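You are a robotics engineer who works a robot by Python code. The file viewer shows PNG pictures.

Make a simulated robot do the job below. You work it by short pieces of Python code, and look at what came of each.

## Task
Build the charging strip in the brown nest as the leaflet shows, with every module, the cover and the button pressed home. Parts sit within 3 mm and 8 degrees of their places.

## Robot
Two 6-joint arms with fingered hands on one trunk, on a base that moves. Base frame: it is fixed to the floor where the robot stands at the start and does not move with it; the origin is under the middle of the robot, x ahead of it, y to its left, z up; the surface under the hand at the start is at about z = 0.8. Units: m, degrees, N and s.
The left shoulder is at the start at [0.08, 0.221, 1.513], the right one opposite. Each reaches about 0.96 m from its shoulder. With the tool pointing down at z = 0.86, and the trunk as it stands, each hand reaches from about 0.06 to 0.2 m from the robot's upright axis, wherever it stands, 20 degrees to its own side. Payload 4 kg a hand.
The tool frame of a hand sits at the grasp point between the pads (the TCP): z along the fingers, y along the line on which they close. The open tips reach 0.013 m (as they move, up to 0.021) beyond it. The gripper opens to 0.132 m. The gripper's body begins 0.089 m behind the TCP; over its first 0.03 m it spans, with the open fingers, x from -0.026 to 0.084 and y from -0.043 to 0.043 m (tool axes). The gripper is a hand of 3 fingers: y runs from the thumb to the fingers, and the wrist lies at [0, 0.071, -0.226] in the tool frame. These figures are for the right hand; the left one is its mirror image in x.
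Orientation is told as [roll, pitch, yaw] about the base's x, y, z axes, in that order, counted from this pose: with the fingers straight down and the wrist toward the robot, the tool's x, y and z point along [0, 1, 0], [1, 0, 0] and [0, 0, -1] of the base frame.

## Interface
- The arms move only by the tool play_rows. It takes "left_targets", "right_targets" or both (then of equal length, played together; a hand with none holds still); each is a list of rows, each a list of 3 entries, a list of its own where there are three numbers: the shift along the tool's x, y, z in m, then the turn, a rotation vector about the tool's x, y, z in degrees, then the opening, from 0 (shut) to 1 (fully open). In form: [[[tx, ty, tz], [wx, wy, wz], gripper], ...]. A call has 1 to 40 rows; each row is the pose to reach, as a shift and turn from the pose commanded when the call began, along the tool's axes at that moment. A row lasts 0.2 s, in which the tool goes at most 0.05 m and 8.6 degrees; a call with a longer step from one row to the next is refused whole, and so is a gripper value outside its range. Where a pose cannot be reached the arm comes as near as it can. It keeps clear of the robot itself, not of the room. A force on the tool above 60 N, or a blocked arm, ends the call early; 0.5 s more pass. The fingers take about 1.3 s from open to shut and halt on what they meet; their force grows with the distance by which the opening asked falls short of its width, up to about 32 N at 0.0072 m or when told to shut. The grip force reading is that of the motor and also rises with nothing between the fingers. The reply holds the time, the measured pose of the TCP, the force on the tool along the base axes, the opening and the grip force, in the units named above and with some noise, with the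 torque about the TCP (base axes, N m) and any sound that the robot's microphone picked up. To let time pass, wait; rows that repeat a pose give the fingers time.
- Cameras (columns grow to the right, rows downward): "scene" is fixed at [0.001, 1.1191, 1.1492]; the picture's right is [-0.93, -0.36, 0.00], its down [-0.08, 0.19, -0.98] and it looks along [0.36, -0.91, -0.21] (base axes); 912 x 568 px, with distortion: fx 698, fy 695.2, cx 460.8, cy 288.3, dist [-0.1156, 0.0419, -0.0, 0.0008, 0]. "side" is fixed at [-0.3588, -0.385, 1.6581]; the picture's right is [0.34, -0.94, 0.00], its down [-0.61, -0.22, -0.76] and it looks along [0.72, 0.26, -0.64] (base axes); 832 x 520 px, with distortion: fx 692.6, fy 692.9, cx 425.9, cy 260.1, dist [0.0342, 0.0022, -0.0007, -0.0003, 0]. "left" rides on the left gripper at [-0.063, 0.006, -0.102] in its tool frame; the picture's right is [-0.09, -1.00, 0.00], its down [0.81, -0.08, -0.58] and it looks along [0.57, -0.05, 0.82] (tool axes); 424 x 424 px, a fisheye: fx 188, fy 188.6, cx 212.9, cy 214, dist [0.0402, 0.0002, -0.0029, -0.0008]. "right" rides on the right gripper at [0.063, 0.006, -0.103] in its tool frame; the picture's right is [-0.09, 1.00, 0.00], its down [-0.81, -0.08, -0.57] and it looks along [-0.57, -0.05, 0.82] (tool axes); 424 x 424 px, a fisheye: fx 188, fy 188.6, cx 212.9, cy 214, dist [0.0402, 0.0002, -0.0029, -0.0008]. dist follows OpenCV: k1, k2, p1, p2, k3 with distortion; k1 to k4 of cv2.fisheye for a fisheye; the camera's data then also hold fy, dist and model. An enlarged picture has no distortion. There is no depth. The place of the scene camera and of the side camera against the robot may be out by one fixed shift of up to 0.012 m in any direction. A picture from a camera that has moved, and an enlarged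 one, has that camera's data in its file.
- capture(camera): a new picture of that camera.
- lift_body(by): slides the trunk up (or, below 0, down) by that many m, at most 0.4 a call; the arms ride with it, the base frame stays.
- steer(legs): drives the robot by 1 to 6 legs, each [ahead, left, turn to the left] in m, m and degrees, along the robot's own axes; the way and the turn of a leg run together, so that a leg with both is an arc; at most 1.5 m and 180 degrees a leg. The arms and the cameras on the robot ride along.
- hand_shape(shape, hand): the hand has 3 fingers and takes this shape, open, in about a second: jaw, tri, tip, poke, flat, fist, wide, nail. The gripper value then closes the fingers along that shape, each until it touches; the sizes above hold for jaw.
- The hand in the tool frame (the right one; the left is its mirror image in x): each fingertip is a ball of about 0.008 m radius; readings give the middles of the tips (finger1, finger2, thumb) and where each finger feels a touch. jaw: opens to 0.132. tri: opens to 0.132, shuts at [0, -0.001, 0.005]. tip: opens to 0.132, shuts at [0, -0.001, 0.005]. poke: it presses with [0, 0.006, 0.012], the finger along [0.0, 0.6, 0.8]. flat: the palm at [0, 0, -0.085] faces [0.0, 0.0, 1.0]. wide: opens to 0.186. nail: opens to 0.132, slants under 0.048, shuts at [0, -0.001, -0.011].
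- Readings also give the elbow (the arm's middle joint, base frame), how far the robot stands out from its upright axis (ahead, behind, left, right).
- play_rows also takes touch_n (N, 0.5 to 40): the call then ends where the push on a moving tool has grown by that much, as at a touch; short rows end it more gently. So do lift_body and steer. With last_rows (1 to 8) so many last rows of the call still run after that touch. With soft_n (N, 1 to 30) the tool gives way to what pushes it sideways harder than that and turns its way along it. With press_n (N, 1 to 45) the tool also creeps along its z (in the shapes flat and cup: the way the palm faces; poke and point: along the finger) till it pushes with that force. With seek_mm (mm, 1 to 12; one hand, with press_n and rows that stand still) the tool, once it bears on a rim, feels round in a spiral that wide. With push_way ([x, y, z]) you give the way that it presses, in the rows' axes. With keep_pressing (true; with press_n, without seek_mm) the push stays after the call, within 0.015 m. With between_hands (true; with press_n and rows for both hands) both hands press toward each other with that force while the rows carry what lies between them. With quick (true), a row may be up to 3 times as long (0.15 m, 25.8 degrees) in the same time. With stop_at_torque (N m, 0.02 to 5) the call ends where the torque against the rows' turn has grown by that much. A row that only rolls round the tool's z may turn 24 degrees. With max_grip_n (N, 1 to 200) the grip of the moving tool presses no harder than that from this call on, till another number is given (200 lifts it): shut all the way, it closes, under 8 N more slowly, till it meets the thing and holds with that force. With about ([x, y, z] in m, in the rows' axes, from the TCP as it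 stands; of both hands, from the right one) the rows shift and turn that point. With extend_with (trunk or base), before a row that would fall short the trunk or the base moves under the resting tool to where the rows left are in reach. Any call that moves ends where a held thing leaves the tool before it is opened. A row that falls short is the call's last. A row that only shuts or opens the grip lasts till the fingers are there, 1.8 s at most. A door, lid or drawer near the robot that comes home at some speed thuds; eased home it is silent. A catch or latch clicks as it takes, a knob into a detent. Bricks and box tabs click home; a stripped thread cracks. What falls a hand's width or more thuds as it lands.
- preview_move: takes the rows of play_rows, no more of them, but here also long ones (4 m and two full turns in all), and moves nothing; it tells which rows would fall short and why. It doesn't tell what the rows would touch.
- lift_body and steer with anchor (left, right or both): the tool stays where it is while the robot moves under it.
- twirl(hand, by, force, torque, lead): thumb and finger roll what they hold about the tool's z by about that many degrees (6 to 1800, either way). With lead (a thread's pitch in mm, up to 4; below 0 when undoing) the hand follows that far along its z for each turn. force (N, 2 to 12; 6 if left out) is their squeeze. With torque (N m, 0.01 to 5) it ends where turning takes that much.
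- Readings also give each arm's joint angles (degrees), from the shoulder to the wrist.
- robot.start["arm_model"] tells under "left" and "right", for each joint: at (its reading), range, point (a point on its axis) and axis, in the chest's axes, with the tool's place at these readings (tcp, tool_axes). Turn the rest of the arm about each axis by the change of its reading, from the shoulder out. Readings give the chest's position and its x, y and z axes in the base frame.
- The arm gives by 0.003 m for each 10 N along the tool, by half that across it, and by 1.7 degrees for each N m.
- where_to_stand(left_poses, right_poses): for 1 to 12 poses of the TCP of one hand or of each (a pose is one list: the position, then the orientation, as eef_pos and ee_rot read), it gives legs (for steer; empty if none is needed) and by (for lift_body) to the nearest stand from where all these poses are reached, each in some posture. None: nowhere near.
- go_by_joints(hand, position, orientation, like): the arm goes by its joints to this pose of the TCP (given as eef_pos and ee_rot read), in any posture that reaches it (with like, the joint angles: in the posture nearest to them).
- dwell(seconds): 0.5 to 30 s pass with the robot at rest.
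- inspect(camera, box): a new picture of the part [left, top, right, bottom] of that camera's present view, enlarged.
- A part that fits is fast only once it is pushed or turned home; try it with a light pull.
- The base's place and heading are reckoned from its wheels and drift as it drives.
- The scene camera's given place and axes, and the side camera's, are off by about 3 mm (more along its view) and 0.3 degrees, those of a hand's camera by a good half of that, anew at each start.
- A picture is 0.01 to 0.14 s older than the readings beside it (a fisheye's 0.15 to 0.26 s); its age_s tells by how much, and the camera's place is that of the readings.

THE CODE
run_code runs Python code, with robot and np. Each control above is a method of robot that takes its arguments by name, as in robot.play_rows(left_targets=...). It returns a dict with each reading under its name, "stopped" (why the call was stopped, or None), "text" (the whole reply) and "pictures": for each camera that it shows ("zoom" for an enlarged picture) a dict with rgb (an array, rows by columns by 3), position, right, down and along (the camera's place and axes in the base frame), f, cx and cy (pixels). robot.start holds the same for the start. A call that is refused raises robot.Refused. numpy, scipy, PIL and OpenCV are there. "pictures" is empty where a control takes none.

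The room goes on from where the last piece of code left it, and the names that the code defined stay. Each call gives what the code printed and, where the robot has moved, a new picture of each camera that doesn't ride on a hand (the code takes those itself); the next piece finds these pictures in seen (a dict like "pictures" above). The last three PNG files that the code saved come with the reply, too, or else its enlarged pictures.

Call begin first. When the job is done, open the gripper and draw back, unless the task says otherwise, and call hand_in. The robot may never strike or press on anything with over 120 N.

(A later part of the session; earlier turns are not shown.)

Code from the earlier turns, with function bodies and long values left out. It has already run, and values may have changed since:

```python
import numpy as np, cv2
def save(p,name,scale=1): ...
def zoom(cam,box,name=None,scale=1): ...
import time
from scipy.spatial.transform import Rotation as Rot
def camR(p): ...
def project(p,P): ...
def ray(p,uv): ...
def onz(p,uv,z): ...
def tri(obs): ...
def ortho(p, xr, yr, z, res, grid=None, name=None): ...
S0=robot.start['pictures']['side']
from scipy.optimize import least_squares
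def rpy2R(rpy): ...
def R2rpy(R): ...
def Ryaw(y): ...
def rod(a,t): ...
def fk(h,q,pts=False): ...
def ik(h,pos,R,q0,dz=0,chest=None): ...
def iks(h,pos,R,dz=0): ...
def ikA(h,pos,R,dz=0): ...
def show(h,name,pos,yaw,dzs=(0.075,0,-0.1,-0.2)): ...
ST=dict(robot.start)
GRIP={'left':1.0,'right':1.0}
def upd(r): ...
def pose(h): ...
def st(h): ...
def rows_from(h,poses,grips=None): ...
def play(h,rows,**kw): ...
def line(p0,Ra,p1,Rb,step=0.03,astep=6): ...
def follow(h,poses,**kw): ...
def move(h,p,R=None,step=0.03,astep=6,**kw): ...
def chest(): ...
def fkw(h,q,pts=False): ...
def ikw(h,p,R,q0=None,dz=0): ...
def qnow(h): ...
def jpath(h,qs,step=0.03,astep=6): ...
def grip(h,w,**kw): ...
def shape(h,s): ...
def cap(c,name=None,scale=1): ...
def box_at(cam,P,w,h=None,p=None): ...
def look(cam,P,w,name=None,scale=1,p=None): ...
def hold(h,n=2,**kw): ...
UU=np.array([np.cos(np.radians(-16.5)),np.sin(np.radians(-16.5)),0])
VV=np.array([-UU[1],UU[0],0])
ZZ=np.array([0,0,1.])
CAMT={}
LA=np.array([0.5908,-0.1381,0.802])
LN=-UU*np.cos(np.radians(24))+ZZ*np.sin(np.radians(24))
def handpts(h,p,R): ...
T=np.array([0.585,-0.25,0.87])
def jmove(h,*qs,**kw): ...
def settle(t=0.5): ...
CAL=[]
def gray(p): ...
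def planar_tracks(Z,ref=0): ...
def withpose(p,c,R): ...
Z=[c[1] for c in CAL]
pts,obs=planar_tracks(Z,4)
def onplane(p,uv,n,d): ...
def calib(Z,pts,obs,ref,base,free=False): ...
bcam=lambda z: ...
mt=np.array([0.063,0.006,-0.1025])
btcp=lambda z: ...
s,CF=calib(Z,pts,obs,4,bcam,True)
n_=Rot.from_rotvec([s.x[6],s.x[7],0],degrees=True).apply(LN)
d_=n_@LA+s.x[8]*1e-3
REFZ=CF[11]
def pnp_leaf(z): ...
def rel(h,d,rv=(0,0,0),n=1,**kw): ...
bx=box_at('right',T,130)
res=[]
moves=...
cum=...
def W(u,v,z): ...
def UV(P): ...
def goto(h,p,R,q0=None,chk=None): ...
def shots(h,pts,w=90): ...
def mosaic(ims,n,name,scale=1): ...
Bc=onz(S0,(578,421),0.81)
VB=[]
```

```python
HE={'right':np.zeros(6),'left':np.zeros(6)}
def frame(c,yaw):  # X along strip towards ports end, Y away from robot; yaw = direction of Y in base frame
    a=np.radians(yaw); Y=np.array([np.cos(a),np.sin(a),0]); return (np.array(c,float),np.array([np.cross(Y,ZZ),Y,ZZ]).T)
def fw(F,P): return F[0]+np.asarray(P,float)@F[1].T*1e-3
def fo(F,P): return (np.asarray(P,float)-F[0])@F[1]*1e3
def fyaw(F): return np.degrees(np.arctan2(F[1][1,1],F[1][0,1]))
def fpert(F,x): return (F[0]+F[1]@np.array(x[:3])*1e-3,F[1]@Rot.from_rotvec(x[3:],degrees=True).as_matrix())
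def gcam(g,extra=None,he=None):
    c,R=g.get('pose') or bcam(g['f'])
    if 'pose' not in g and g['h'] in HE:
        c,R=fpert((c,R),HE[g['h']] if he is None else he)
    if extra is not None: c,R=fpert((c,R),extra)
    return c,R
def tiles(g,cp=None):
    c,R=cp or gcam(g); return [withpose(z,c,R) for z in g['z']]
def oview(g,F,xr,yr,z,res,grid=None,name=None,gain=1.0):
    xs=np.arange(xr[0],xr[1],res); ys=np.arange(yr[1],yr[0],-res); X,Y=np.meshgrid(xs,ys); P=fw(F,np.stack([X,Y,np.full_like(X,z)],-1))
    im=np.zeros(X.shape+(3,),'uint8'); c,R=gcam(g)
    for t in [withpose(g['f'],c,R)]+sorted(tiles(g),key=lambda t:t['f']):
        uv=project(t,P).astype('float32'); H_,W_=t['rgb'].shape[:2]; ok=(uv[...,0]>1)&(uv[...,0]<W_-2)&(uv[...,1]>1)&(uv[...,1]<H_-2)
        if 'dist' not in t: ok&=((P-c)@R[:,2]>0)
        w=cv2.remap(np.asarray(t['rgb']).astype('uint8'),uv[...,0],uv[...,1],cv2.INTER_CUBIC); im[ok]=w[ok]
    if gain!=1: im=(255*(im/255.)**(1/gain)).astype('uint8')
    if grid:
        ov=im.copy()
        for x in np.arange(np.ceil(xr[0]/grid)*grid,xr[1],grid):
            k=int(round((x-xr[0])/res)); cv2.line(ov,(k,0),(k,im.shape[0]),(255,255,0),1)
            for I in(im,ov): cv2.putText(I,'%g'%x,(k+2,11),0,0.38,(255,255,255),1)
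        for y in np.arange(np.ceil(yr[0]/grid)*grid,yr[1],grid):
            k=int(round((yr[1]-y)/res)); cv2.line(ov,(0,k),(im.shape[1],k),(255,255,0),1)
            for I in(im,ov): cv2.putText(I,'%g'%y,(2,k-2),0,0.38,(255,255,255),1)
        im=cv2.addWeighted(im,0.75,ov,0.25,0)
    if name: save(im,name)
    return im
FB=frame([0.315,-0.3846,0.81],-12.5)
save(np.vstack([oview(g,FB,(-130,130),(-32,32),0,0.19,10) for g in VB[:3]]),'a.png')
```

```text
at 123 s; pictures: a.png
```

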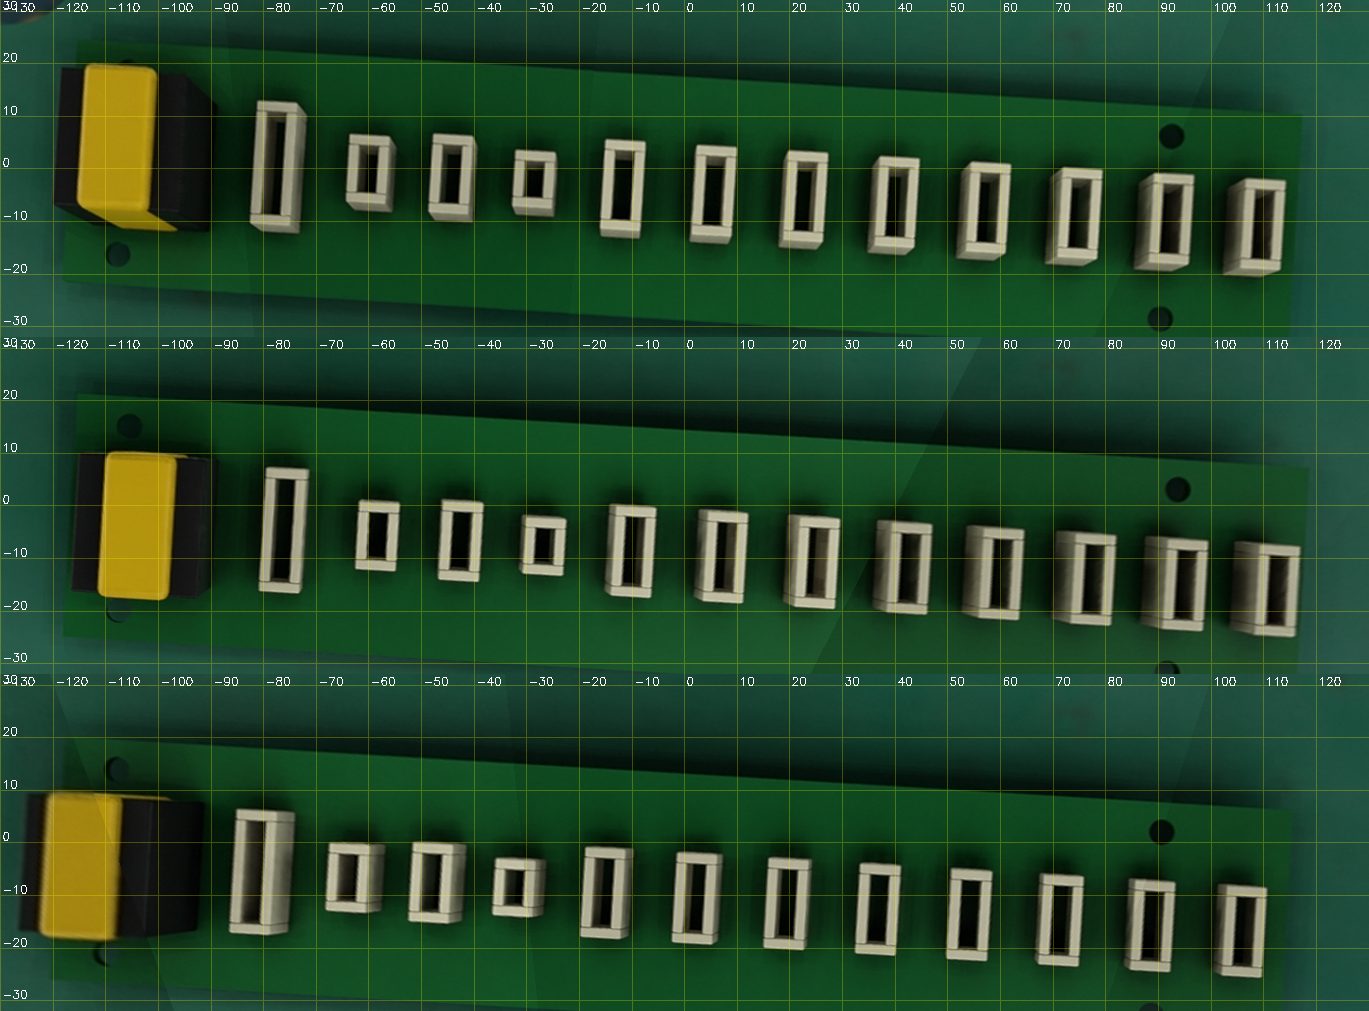

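```python
from scipy.ndimage import map_coordinates, gaussian_filter, gaussian_filter1d
def rect(x0,x1,y0,y1,z): return [[(x0,y0,z),(x1,y0,z)],[(x1,y0,z),(x1,y1,z)],[(x1,y1,z),(x0,y1,z)],[(x0,y1,z),(x0,y0,z)]]
def crect(cx,cy,lx,ly,z): return rect(cx-lx/2,cx+lx/2,cy-ly/2,cy+ly/2,z)
def verts(cx,cy,lx,ly,z0,z1): return [[(cx+a*lx/2,cy+b*ly/2,z0),(cx+a*lx/2,cy+b*ly/2,z1)] for a in(-1,1) for b in(-1,1)]
def circ(cx,cy,r,z,n=16):
    a=np.arange(n+1)*2*np.pi/n; r=r/np.cos(np.pi/n)*0.997; return [[(cx+r*np.cos(a[i]),cy+r*np.sin(a[i]),z),(cx+r*np.cos(a[i+1]),cy+r*np.sin(a[i+1]),z)] for i in range(n)]
def cbox(cx,cy,lx,ly,z0,z1): return [(cx-lx/2,cy-ly/2,z0),(cx+lx/2,cy+ly/2,z1)]
def occluded(P,c,boxes,sh=0.05):
    if not len(boxes): return np.zeros(len(P),bool)
    B=np.array(boxes,float); lo=B[None,:,0]+sh; hi=B[None,:,1]-sh; d=(c-P)[:,None]; d=np.where(np.abs(d)<1e-9,1e-9,d)
    a=(lo-P[:,None])/d; b=(hi-P[:,None])/d; t0=np.minimum(a,b).max(2); t1=np.maximum(a,b).min(2)
    return ((t1>np.maximum(t0,0))&(t0<1)).any(1)
def finger_balls(g):
    w=g.get('op',0.132); s=np.clip((w-0.02)/0.112,-0.2,1.3); out=[]; nl=g.get('shape')=='nail' and w<0.055
    Fc=np.array([[18,5],[29,-7],[42,-38],[32,-88]])*(1-s)+np.array([[74,5],[74,-11],[64,-43],[32,-88]])*s
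    Tc=np.array([[-19,4],[-30,-13],[-53,-42],[-30,-83]])*(1-s)+np.array([[-75,4],[-74,-15],[-66,-48],[-30,-83]])*s
    if nl: Fc=Fc+[[0,-16],[5,-8],[10,-5],[0,0]]; Tc=Tc+[[0,-16],[-6,-11],[-10,-7],[0,0]]
    for x,C in((12,Fc),(-12,Fc),(0,Tc)):
        for k in range(3):
            for t in np.linspace(0,1,8,endpoint=False):
                y,z=C[k]*(1-t)+C[k+1]*t; out.append((x,y,z,(10+(x==0)*1+2*t) if k==0 else 13+(x==0)))
    for y in(-25,0,25): out.append((0,y,-118,33))
    return np.array(out,float)
def hand_occl(g,Pw,cp):
    if g['h'] not in CAMT: return np.zeros(len(Pw),bool)
    B=finger_balls(g); m=np.array([0.063 if g['h']=='right' else -0.063,0.006,-0.1025])*1e3
    Bc_=(B[:,:3]-m)@CAMT[g['h']][1]; Q=(Pw-cp[0])@cp[1]*1e3; L=np.linalg.norm(Q,axis=1); D=Q/L[:,None]
    t=np.clip(D@Bc_.T,0,L[:,None]); d2=((D[:,None]*t[...,None]-Bc_[None])**2).sum(2)
    return (d2<B[:,3]**2).any(1)
def samples(segs,sp=0.8,trim=0.6):
    L=np.linalg.norm(segs[:,1]-segs[:,0],axis=1); I=[];Tt=[]
    for i,l in enumerate(L):
        n=int(min(max(1,(l-2*trim)/sp),60)); I+=[i]*n; Tt+=list((np.linspace(trim,l-trim,n)/l) if n>1 else [0.5])
    return np.array(I),np.array(Tt)
def measure(g,cp,F,segs,boxes,wmm,thr=1.5,sp=0.8,others=(),nohand=False):
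    I,Tt=samples(segs,sp); P=segs[I,0]+(segs[I,1]-segs[I,0])*Tt[:,None]; D=segs[I,1]-segs[I,0]; D/=np.linalg.norm(D,axis=1)[:,None]
    Pw=fw(F,P); vis=~occluded(P,fo(F,cp[0]),boxes)&((Pw-cp[0])@cp[1][:,2]>0.02)
    if not nohand: vis&=~hand_occl(g,Pw,cp)
    for Fo,bo in others: vis&=~occluded(fo(Fo,Pw),fo(Fo,cp[0]),bo,-0.6)
    out=[]; used=np.zeros(len(P),bool)
    for k,t in sorted(enumerate(tiles(g,cp)),key=lambda a:-a[1]['f']):
        uv=project(t,Pw); tg=project(t,fw(F,P+D*0.2))-uv; tl=np.linalg.norm(tg,axis=1); tg/=tl[:,None]+1e-9; n=np.c_[-tg[:,1],tg[:,0]]
        ppm=t['f']/(np.median(np.linalg.norm(Pw-cp[0],axis=1))*1e3); Wp=max(2.0,wmm*ppm); H_,W_=t['rgb'].shape[:2]; mg=Wp+4
        ok=vis&~used&(uv[:,0]>mg)&(uv[:,0]<W_-mg)&(uv[:,1]>mg)&(uv[:,1]<H_-mg)&(tl>0.04*ppm)
        if not ok.any(): continue
        used|=ok; zz=g['z'][k]
        if 'sm' not in zz: zz['sm']=gaussian_filter(np.sqrt(np.asarray(t['rgb'],float)+8)*20,(0.7,0.7,0))
        s=np.arange(-np.ceil(Wp)-1,np.ceil(Wp)+1.01,0.5); a=np.array([-2,-1,0,1,2.])*min(1,0.25*ppm)
        XY=uv[ok,None,None]+n[ok,None,None]*s[None,:,None,None]+tg[ok,None,None]*a[None,None,:,None]
        pr=np.stack([map_coordinates(zz['sm'][...,c],[XY[...,1],XY[...,0]],order=1,mode='nearest').mean(2) for c in range(3)],-1)
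        G=np.linalg.norm(pr[:,2:]-pr[:,:-2],axis=2)/np.sqrt(3); s1=s[1:-1]
        pk=np.zeros_like(G,bool); pk[:,1:-1]=(G[:,1:-1]>=G[:,2:])&(G[:,1:-1]>G[:,:-2])
        sc=np.where(pk,G*np.exp(-0.5*(s1/(0.6*Wp))**2),0); j=sc.argmax(1); ar=np.arange(len(j)); j=np.clip(j,1,len(s1)-2)
        gm,g0,gp=G[ar,j-1],G[ar,j],G[ar,j+1]; off=s1[j]+0.5*np.clip(0.5*(gm-gp)/(gm-2*g0+gp-1e-9),-1,1); good=(sc[ar,j]>0)&(g0>thr)
        idx=np.where(ok)[0][good]
        if len(idx): out.append(dict(k=k,I=I[idx],T=Tt[idx],uv=uv[idx]+n[idx]*off[good,None],n=n[idx],w=np.clip(g0[good]/8,0.3,1),ppm=ppm))
    return out
def fit(G,model,par,F,free=(),dof=(0,1,2,3,4,5),camfree=False,he=None,wins=(2,1,0.6,0.4),prior=None,thr=1.5,sp=0.8,others=(),verbose=True,nohand=False):
    par=dict(par); free=list(free); dof=list(dof); nf=len(free); nd=len(dof); ng=len(G)
    x=np.r_[np.zeros(nd),[par[k] for k in free],np.zeros(6*ng if camfree else 0),HE[he] if he else []]; x0=x.copy()
    def unpack(x):
        d=np.zeros(6); d[dof]=x[:nd]; p=dict(par); p.update(zip(free,x[nd:nd+nf])); h=x[-6:] if he else None
        C=[gcam(g,x[nd+nf+6*i:nd+nf+6*i+6] if camfree else None,h if g['h']==he else None) for i,g in enumerate(G)]
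        return fpert(F,d),p,C
    for wmm in wins:
        Fx,p,C=unpack(x); sg,bx=model(p); sg=np.array(sg,float)
        M=[measure(g,c,Fx,sg,bx,wmm,thr,sp,others,nohand) for g,c in zip(G,C)]
        def f(x,raw=False):
            Fx,p,C=unpack(x); S=np.array(model(p)[0],float) if nf else sg; Sw=fw(Fx,S); r=[]
            for g,c,m in zip(G,C,M):
                for o in m:
                    z=g['z'][o['k']]; Q=(Sw[o['I'],0]+(Sw[o['I'],1]-Sw[o['I'],0])*o['T'][:,None]-c[0])@c[1]
                    uv=Q[:,:2]/Q[:,2:]*z['f']+[z['cx'],z['cy']]; e=((uv-o['uv'])*o['n']).sum(1)
                    if raw: r.append(e/o['ppm']); continue
                    sc=max(0.5,0.2*wmm*o['ppm']); r.append(np.sign(e)*sc*np.sqrt(np.log1p((e/sc)**2))*o['w']*0.5)
            if raw: return np.concatenate(r)
            r.append((x[nd:nd+nf]-x0[nd:nd+nf])*0.05)
            if prior is not None: r.append(x[:nd]/np.array(prior,float)[dof])
            else: r.append(x[:nd]*0.01)
            if camfree: r.append((x[nd+nf:nd+nf+6*ng].reshape(-1,6)/[.6,.6,.6,.08,.08,.08]).ravel())
            if he: r.append(x[-6:]/[1.5,1.5,1.5,.2,.2,.2])
            return np.concatenate(r)
        s=least_squares(f,x,max_nfev=12,diff_step=None); x=s.x
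    e=f(x,True); Fx,p,C=unpack(x)
    try: sd=np.sqrt(np.diag(np.linalg.inv(s.jac.T@s.jac)))[:nd]
    except: sd=None
    info=dict(n=len(e),med=np.median(np.abs(e)),inl=np.mean(np.abs(e)<0.15),sd=sd,x=x,C=C,M=M)
    if verbose: print('fit n=%d med=%.3f inl=%.2f'%(info['n'],info['med'],info['inl']),'d',x[:nd].round(2),'sd',None if sd is None else sd.round(2))
    return Fx,p,info
def overlay(g,cp,items,k,scale=2,gain=1.0):
    t=tiles(g,cp)[k]; im=cv2.resize(np.asarray(t['rgb']).astype('uint8'),None,fx=scale,fy=scale,interpolation=cv2.INTER_CUBIC)
    if gain!=1: im=(255*(im/255.)**(1/gain)).astype('uint8')
    c=(cp or gcam(g))
    for (F,model,par),col in zip(items,[(255,0,255),(0,255,255),(255,255,0),(255,0,0)]):
        sg,bx=model(par); sg=np.array(sg,float); I,Tt=samples(sg,0.7,0.0); P=sg[I,0]+(sg[I,1]-sg[I,0])*Tt[:,None]
        v=~occluded(P,fo(F,c[0]),bx)&((fw(F,P)-c[0])@c[1][:,2]>0.02); uv=(project(t,fw(F,P[v]))+0.5)*scale-0.5
        for a in uv:
            if 0<=a[0]<im.shape[1] and 0<=a[1]<im.shape[0]: cv2.circle(im,(int(round(a[0]*16)),int(round(a[1]*16))),12,col,-1,cv2.LINE_AA,4)
    return im
def tri_o(items):
    obs=[(withpose(g['f'],*gcam(g)),None,fw(F,P)) for g,F,P in items]
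    return tri([(c,project(c,P)) for c,_,P in obs])
def px2(x,y,x0,y1,res,row=0): return np.array([x0+x*res,y1-(y-row)*res,0])
h1=tri_o([(VB[i],FB,px2(*a,-130,32,0.19,337*i)) for i,a in enumerate([(1172,136),(1178,489),(1162,832)])]); 
h2=tri_o([(VB[i],FB,px2(*a,-130,32,0.19,337*i)) for i,a in enumerate([(128,72),(129,426),(118,769)]) if i>0]+[(VB[0],FB,px2(128,72,-130,32,0.19))]);
h3=tri_o([(VB[i],FB,px2(*a,-130,32,0.19,337*i)) for i,a in enumerate([(118,254),(119,610),(106,953)])]); 
print(h1,h2,h3,np.linalg.norm(h1[0]-h2[0]),np.linalg.norm(h3[0]-h2[0]))
```

```text
(array([ 0.2987, -0.4718,  0.8177]), array([0.0006, 0.0006, 0.001 ])) (array([ 0.3516, -0.2874,  0.8171]), array([0.0009, 0.0012, 0.001 ])) (array([ 0.3191, -0.2786,  0.8179]), array([0.0011, 0.001 , 0.0013])) 0.19184446217061488 0.03363400113888023
at 123 s; pictures: none, as the robot has not moved
```

```python
d=(h1[0]-h2[0]); yaw=np.degrees(np.arctan2(d[1],d[0]))+90; print(yaw)
Fh=frame((h2[0]+h3[0])/2,yaw); k=0.96
FB=frame(fw(Fh,[112.5-9.7,0,0]),yaw); FB[0][2]=0.8177
# socket centres from the third top view (top of sockets), relative to holes
SK=[]
for (a,b) in zip([(279,165),(369,168),(452,172),(535,178),(623,186),(714,191),(805,197),(896,202),(987,208),(1078,214),(1169,220),(1260,225)],[(258,868),(349,875),(432,881),(515,886),(604,891),(696,897),(788,902),(878,908),(970,914),(1061,920),(1151,925),(1243,930)]):
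    Fo=frame([0.315,-0.3846,0.81],-12.5); SK.append(fo(FB,tri_o([(VB[0],Fo,px2(*a,-130,32,0.19)),(VB[2],Fo,px2(*b,-130,32,0.19,674))])[0]))
SK=np.array(SK); print(SK.round(1).T)
PB=dict(L=225,Wd=44,hx0=-102.8,hx1=89,hy=16.8,hr=2.3,sh=6,sw=7.2,wl=1.9,l0=21.5,l1=12,l2=14,l3=10,l4=16,tx=-101,tl=21,tw=24,th=18,tt=11.5)
for i in range(5): PB['s%d'%i]=SK[i,0]
PB['pit']=(SK[11,0]-SK[4,0])/7
def sockx(p,i): return p['s%d'%i] if i<5 else p['s4']+(i-4)*p['pit']
def sockl(p,i): return p['l%d'%min(i,4)]
def board_m(p):
    sg=crect(0,0,p['L'],p['Wd'],0); bx=[cbox(0,0,p['L'],p['Wd'],-1.6,0),cbox(p['tx'],0,p['tl'],p['tw'],0,p['th'])]
    for x in(p['hx0'],p['hx1']):
        for s in(-1,1): sg+=circ(x,s*p['hy'],p['hr'],0,10)
    for i in p.get('use',range(12)):
        x,l=sockx(p,i),sockl(p,i); sg+=crect(x,0,p['sw'],l,p['sh'])+crect(x,0,p['sw']-2*p['wl'],l-2*p['wl'],p['sh'])+crect(x,0,p['sw'],l,0)
    for i in range(12): bx.append(cbox(sockx(p,i),0,p['sw'],sockl(p,i),0,p['sh']))
    bx+=p.get('extra',[])
    return sg,bx
t0=time.time()
F1,P1,inf=fit(VB,board_m,PB,FB,camfree=True,wins=(1.5,1.0)); 
F1,P1,inf=fit(VB,board_m,PB,F1,free=['L','Wd','hx0','hx1','hy','hr','sh','sw','wl','l0','l1','l2','l3','l4','s0','s1','s2','s3','s4','pit'],camfree=True,wins=(1.2,0.8,0.5,0.4))
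print({k:round(v,2) for k,v in P1.items()},F1[0],fyaw(F1),F1[1][:,2],time.time()-t0); print(inf['x'][26:].reshape(-1,6).round(2))
mosaic([overlay(VB[0],inf['C'][0],[(F1,board_m,P1)],k,1.6) for k in (0,3)],2,'a.png')
```

```text
-15.993507281835662
[[-70.9 -54.6 -39.9 -25.5 -10.2   5.9  22.   37.9  54.1  70.1  86.1 102.3]
 [ -0.1  -0.2  -0.2  -0.3  -0.3  -0.3  -0.2  -0.3  -0.3  -0.4  -0.4  -0.2]
 [  7.6   8.6   9.2   8.8   7.6   7.6   7.1   7.6   7.4   7.4   7.4   7.2]]
fit n=5293 med=0.180 inl=0.44 d [-0.38  0.26  0.76 -0.   -0.9  -0.04] sd [0.33 0.33 0.31 0.23 0.06 0.05]
fit n=4688 med=0.064 inl=0.70 d [ 0.7   0.44  0.85 -0.33  0.79  0.06] sd [0.36 0.34 1.3  0.25 0.11 0.05]
{'L': np.float64(222.91), 'Wd': np.float64(44.17), 'hx0': np.float64(-101.68), 'hx1': np.float64(88.0), 'hy': np.float64(16.68), 'hr': np.float64(2.27), 'sh': np.float64(5.43), 'sw': np.float64(7.16), 'wl': np.float64(1.91), 'l0': np.float64(21.89), 'l1': np.float64(12.09), 'l2': np.float64(14.06), 'l3': np.float64(10.12), 'l4': np.float64(16.02), 'tx': -101, 'tl': 21, 'tw': 24, 'th': 18, 'tt': 11.5, 's0': np.float64(-70.65), 's1': np.float64(-53.98), 's2': np.float64(-41.22), 's3': np.float64(-26.5), 's4': np.float64(-10.8), 'pit': np.float64(16.17)} [ 0.3076 -0.3823  0.8193] -15.975873877903764 [0.006  0.0003 1.    ] 9.275908946990967
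[[-0.12  0.32 -0.17 -0.03 -0.   -0.09]
 [ 0.19 -0.01  0.38 -0.01  0.03  0.03]
 [ 0.25 -0.35 -0.06  0.02 -0.    0.01]
 [-0.22 -0.13 -0.26 -0.   -0.02  0.05]]
at 123 s; pictures: a.png
```

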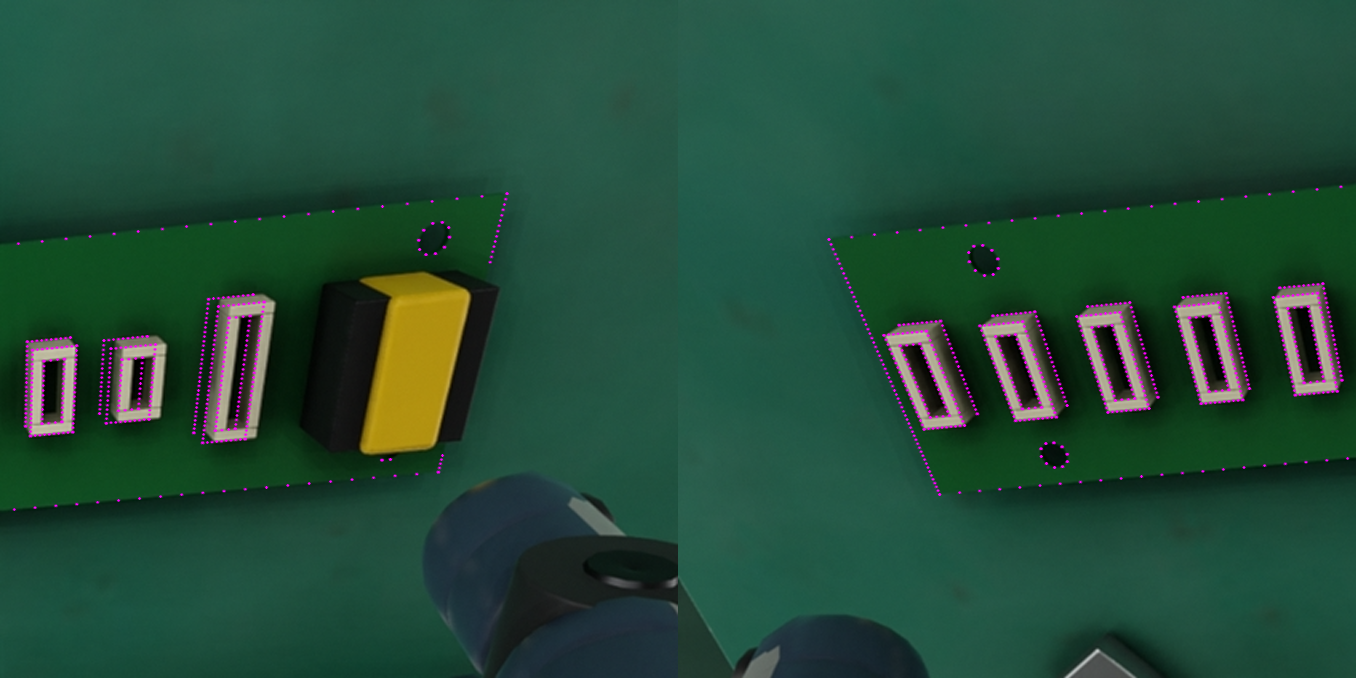

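```python
def pp(p): print({k:round(float(v),2) for k,v in p.items() if np.isscalar(v)})
P1['s0']-=1.8; P1['s1']-=1.8
FR=['L','Wd','hx0','hx1','hy','hr','sh','sw','wl','l0','l1','l2','l3','l4','s0','s1','s2','s3','s4','pit']
F1,P1,inf=fit(VB,board_m,P1,F1,free=FR,camfree=True,wins=(0.9,0.7,0.5,0.4,0.4)); pp(P1); print(F1[0],fyaw(F1),F1[1][:,2])
im=[overlay(VB[0],inf['C'][0],[(F1,board_m,P1)],0,1.6),overlay(VB[2],inf['C'][2],[(F1,board_m,P1)],1,1.6)]; mosaic(im,2,'a.png')
PB=P1; FB=F1
def shots(h,pts,w=90):
    f=cap(h); Zs=[look(h,P,w,p=f) for P in pts]
    g=dict(h=h,f=f,z=Zs)
    if h in CAMT: g.update(tcp=pose(h),op=ST[h+'_opening'],shape=ST[h+'_shape'])
    return g
Cc=onz(S0,(530,327),0.825); Nc=onz(S0,(369,341),0.808); print(Cc,Nc,UV(Cc),UV(Nc))
VC=[];VN=[]
for p,yaw in ((Cc+W(-0.03,-0.07,0.10),74),(Cc+W(-0.10,0.0,0.08),74),(Cc+W(-0.03,0.07,0.10),74)):
    r=goto('right',p,Ryaw(yaw)); settle(0.6); VC.append(shots('right',[Cc+VV*s for s in (0.1,0.035,-0.035,-0.1)],90))
for p,yaw in ((Nc+W(0.0,-0.08,0.10),74),(Nc+W(0.10,0.0,0.10),74),(Nc+W(0.0,0.08,0.10),74),(Nc+W(0,0.0,0.10),164),(Nc+W(0,-0.1,0.08),164)):
    r=goto('right',p,Ryaw(yaw)); settle(0.6); VN.append(shots('right',[Nc+VV*s for s in (0.125,-0.125)],100))
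FC=frame(Cc,-16); FN=frame(Nc,-16)
save(np.vstack([oview(g,FC,(-145,145),(-42,42),0,0.22,10) for g in VC[::2]]),'b.png')
save(np.vstack([oview(g,FN,(-170,170),(-50,50),0,0.25,10,gain=1.4) for g in VN[1:3]]),'c.png')
```

```text
fit n=4764 med=0.061 inl=0.72 d [ 0.01  0.01  0.03 -0.03  0.02  0.01] sd [0.36 0.34 1.3  0.25 0.11 0.05]
{'L': 222.89, 'Wd': 44.17, 'hx0': -101.68, 'hx1': 87.98, 'hy': 16.69, 'hr': 2.27, 'sh': 5.4, 'sw': 7.18, 'wl': 1.92, 'l0': 21.93, 'l1': 12.13, 'l2': 14.07, 'l3': 10.13, 'l4': 16.03, 'tx': -101.0, 'tl': 21.0, 'tw': 24.0, 'th': 18.0, 'tt': 11.5, 's0': -72.57, 's1': -55.93, 's2': -41.24, 's3': -26.52, 's4': -10.82, 'pit': 16.17}
[ 0.3076 -0.3823  0.8194] -15.96703210601444 [ 0.0064 -0.0001  1.    ]
[ 0.4665 -0.2755  0.825 ] [ 0.361  -0.0273  0.808 ] [ 0.5255 -0.1317  0.825 ] [0.3539 0.0763 0.808 ]
Traceback (most recent call last):
  File "code23", line 18, in <module>
    r=goto('right',p,Ryaw(yaw)); settle(0.6); VN.append(shots('right',[Nc+VV*s for s in (0.125,-0.125)],100))
  File "code19", line 6, in goto
    if e>1e-3: raise Exception('no IK %.4f %s'%(e,q))
               ^^^^^^^^^^^^^^^^^^^^^^^^^^^^^^^^^^^^^^
Exception: no IK 0.0381 [ -30.7123  -10.4293    0.      103.0524  -29.1936 -115.      -52.1696]
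at 129 s; pictures: scene, side, a.png
```

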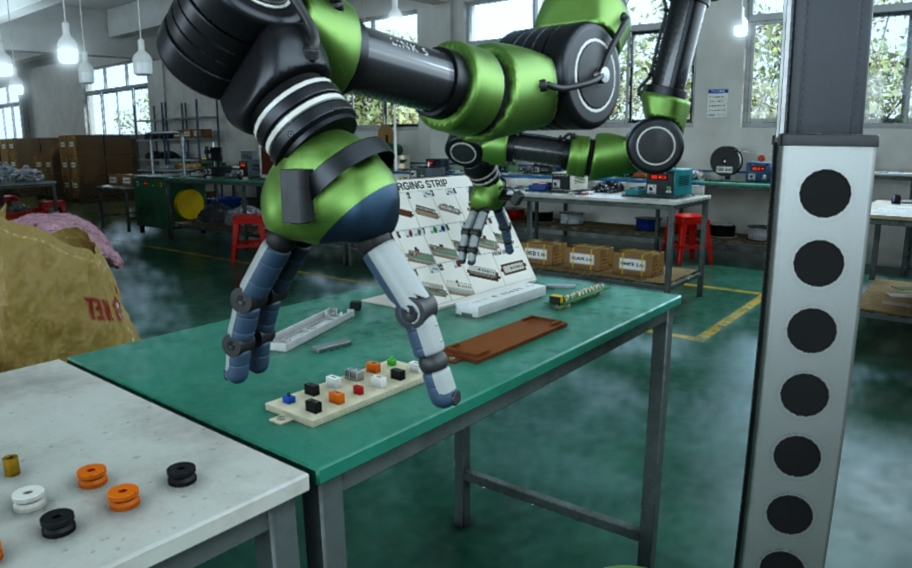

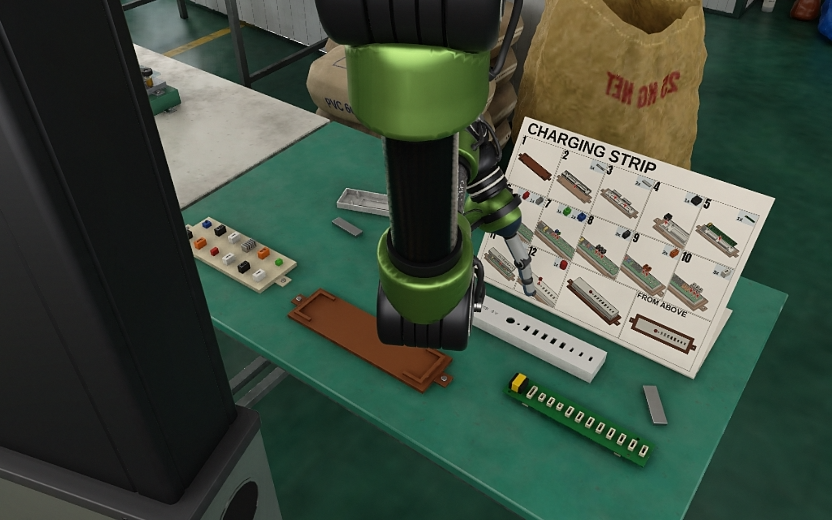

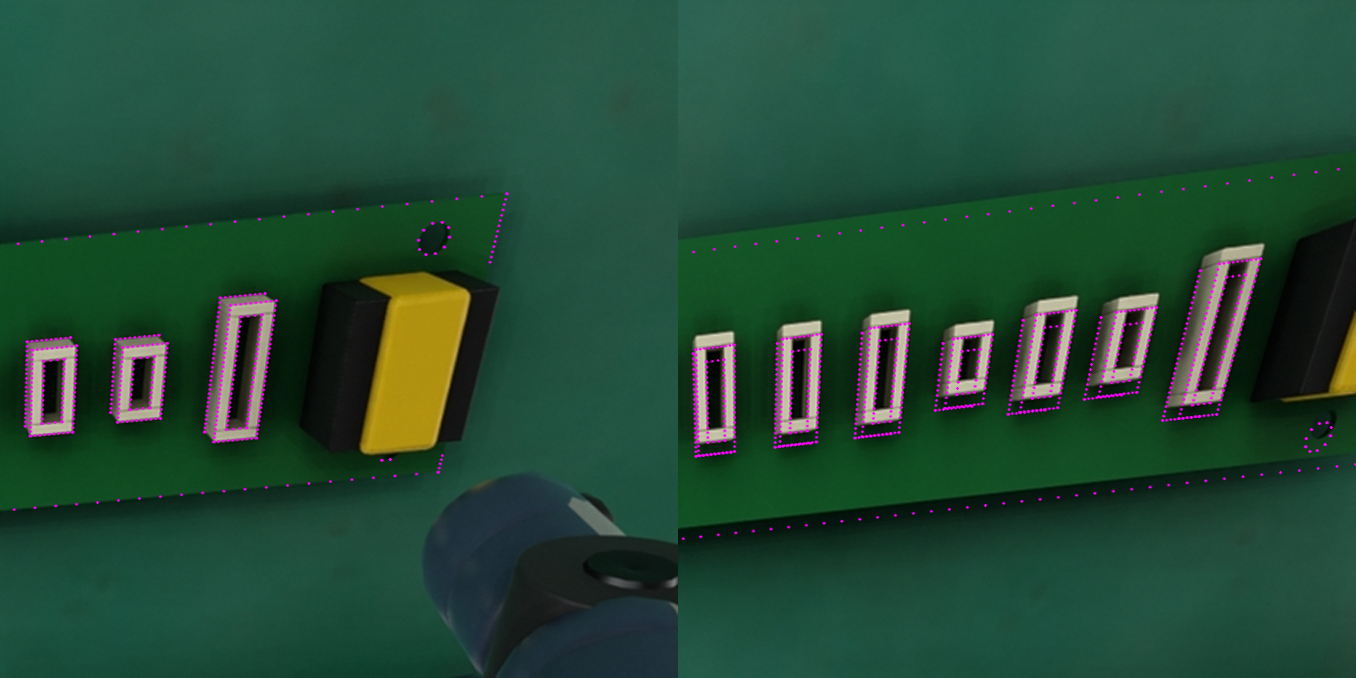

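```python
def coarse(g,F,model,par,rng=4,step=0.25,yaws=(0,),zs=(0,),others=(),cp=None,nohand=False,clip=12):
    cp=cp or gcam(g); sg,bx=model(par); sg=np.array(sg,float); I,Tt=samples(sg,1.2)
    P=sg[I,0]+(sg[I,1]-sg[I,0])*Tt[:,None]; D=sg[I,1]-sg[I,0]; D/=np.linalg.norm(D,axis=1)[:,None]; Pw=fw(F,P)
    vis=~occluded(P,fo(F,cp[0]),bx)&((Pw-cp[0])@cp[1][:,2]>0.02)
    if not nohand: vis&=~hand_occl(g,Pw,cp)
    for Fo,bo in others: vis&=~occluded(fo(Fo,Pw),fo(Fo,cp[0]),bo,-0.6)
    rx,ry=(rng,rng) if np.isscalar(rng) else rng
    ax=np.arange(-rx,rx+1e-6,step); ay=np.arange(-ry,ry+1e-6,step); O=np.stack(np.meshgrid(ax,ay,indexing='ij'),-1).reshape(-1,2); O=np.c_[O,np.zeros(len(O))]
    TL=[];used=np.zeros(len(P),bool)
    for k,t in sorted(enumerate(tiles(g,cp)),key=lambda a:-a[1]['f']):
        uv=project(t,Pw); H_,W_=t['rgb'].shape[:2]; ok=vis&~used&(uv>8).all(1)&(uv[:,0]<W_-8)&(uv[:,1]<H_-8)
        if not ok.any(): continue
        used|=ok; zz=g['z'][k]
        if 'J' not in zz:
            a=gaussian_filter(np.sqrt(np.asarray(t['rgb'],float)+8)*20,(1.0,1.0,0)); gy,gx=np.gradient(a,axis=(0,1))
            zz['J']=np.stack([(gx*gx).mean(2),(gx*gy).mean(2),(gy*gy).mean(2)],-1).astype('float32')
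        tg=project(t,fw(F,P[ok]+D[ok]*0.2))-uv[ok]; tg/=np.linalg.norm(tg,axis=1)[:,None]+1e-9
        TL.append((t,zz['J'],P[ok],np.c_[tg[:,1]**2,-2*tg[:,0]*tg[:,1],tg[:,0]**2]))
    best=(-1,None)
    for yw in yaws:
      for dz in zs:
        sc=np.zeros(len(O)); Rz=Rot.from_euler('z',yw,degrees=True).as_matrix()
        for t,J,Pk,nn in TL:
            uv=project(t,fw(F,(Pk@Rz.T+[0,0,dz])[None]+O[:,None])).astype('float32')
            v=cv2.remap(J,uv[...,0],uv[...,1],cv2.INTER_LINEAR); e=np.sqrt(np.maximum((v*nn[None]).sum(2),0)); sc+=np.sqrt(np.minimum(e,clip)).sum(1)
        j=sc.argmax()
        if sc[j]>best[0]: best=(sc[j],[O[j,0],O[j,1],dz,0,0,yw])
    return fpert(F,best[1]),np.array(best[1])
def cam_from_obj(g,Fseen,Ftrue,cp=None):
    c,R=cp or gcam(g); A=Ftrue[1]@Fseen[1].T; return (Ftrue[0]+A@(c-Fseen[0]),A@R)
def fdiff(Fa,Fb): return np.r_[fo(Fa,Fb[0]),Rot.from_matrix(Fa[1].T@Fb[1]).as_rotvec(degrees=True)]
import inspect as _i
_fit0=fit
def mfit(G,model,par,F,free=(),rng=4,yaws=(0,),wins=(0.8,0.6,0.45,0.4),**kw):
    # coarse per view, then joint fit with the cameras free about their given poses
    G2=[];D=[]
    for g in G:
        Fs,d=coarse(g,F,model,par,rng,yaws=yaws); g2=dict(g); g2['pose']=cam_from_obj(g,Fs,F); G2.append(g2); D.append(d)
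    print(np.array(D)[:,[0,1,5]].T)
    F1,p,inf=fit(G2,model,par,F,free=free,camfree=True,wins=wins,**kw)
    # similarity alignment of fitted camera centres onto the given ones
    A=np.array([c[0] for c in inf['C']]); B=np.array([gcam(g)[0] for g in G])
    Rm=Rot.from_matrix([gcam(g)[1]@c[1].T for g,c in zip(G,inf['C'])]).mean().as_matrix()
    a=(A-A.mean(0))@Rm.T; b=B-B.mean(0); k=(a*b).sum()/(a*a).sum() if len(G)>1 else 1
    Fn=(B.mean(0)+Rm@(F1[0]-A.mean(0)),Rm@F1[1]); print('scale %.4f +- %.4f'%(k,0.0006/np.sqrt((a*a).sum()+1e-12)),'res',(np.linalg.norm(a-b,axis=1)*1e3).round(1),'F',Fn[0],round(fyaw(Fn),2),Fn[1][:,2])
    inf['F1']=F1; inf['G']=G2; inf['k']=k
    return Fn,p,inf
P0={k:v/1.011 for k,v in PB.items()}; FB0=frame(FB[0]+[0,0,0.002],-16)
FB,PB,inf=mfit(VB,board_m,P0,FB0,free=[k for k in FR if k!='pit']); pp(PB)
mosaic([overlay(VB[i],inf['C'][i],[(inf['F1'],board_m,PB)],k,1.6) for i,k in ((3,1),(2,1))],2,'a.png')
VN=[]
for p,yaw in ((Nc+W(0.0,-0.08,0.10),120),(Nc+W(0.08,0.0,0.10),130),(Nc+W(0.0,0.10,0.08),164),(Nc+W(0,0.0,0.10),164),(Nc+W(0,-0.1,0.08),164)):
    r=goto('right',p,Ryaw(yaw)); settle(0.6); VN.append(shots('right',[Nc+VV*s for s in (0.125,-0.125)],100))
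FC=frame(Cc,-16); FN=frame(Nc,-16)
save(np.vstack([oview(g,FC,(-145,145),(-42,42),0,0.22,10) for g in VC[::2]]),'b.png')
save(np.vstack([oview(g,FN,(-170,170),(-50,50),0,0.25,10,gain=1.4) for g in (VN[0],VN[2])]),'c.png')
```

```text
[[-0.25 -2.    0.75  2.  ]
 [-1.    0.   -1.5   1.75]
 [ 0.    0.    0.    0.  ]]
fit n=5741 med=0.036 inl=0.90 d [-0.11  0.1   0.14 -0.09 -0.04  0.06] sd [0.35 0.33 0.33 0.17 0.09 0.04]
scale 1.0234 +- 0.0063 res [0.9 2.3 1.5 2.7] F [ 0.3075 -0.3823  0.8215] -15.94 [0.0018 0.0002 1.    ]
{'L': 220.5, 'Wd': 43.59, 'hx0': -100.65, 'hx1': 87.07, 'hy': 16.45, 'hr': 2.25, 'sh': 5.39, 'sw': 7.09, 'wl': 1.9, 'l0': 21.66, 'l1': 11.97, 'l2': 13.9, 'l3': 10.02, 'l4': 15.82, 'tx': -99.9, 'tl': 20.77, 'tw': 23.74, 'th': 17.8, 'tt': 11.37, 's0': -71.75, 's1': -55.29, 's2': -40.76, 's3': -26.22, 's4': -10.7, 'pit': 15.99}
at 140 s; pictures: scene, side, a.png, b.png, c.png
```

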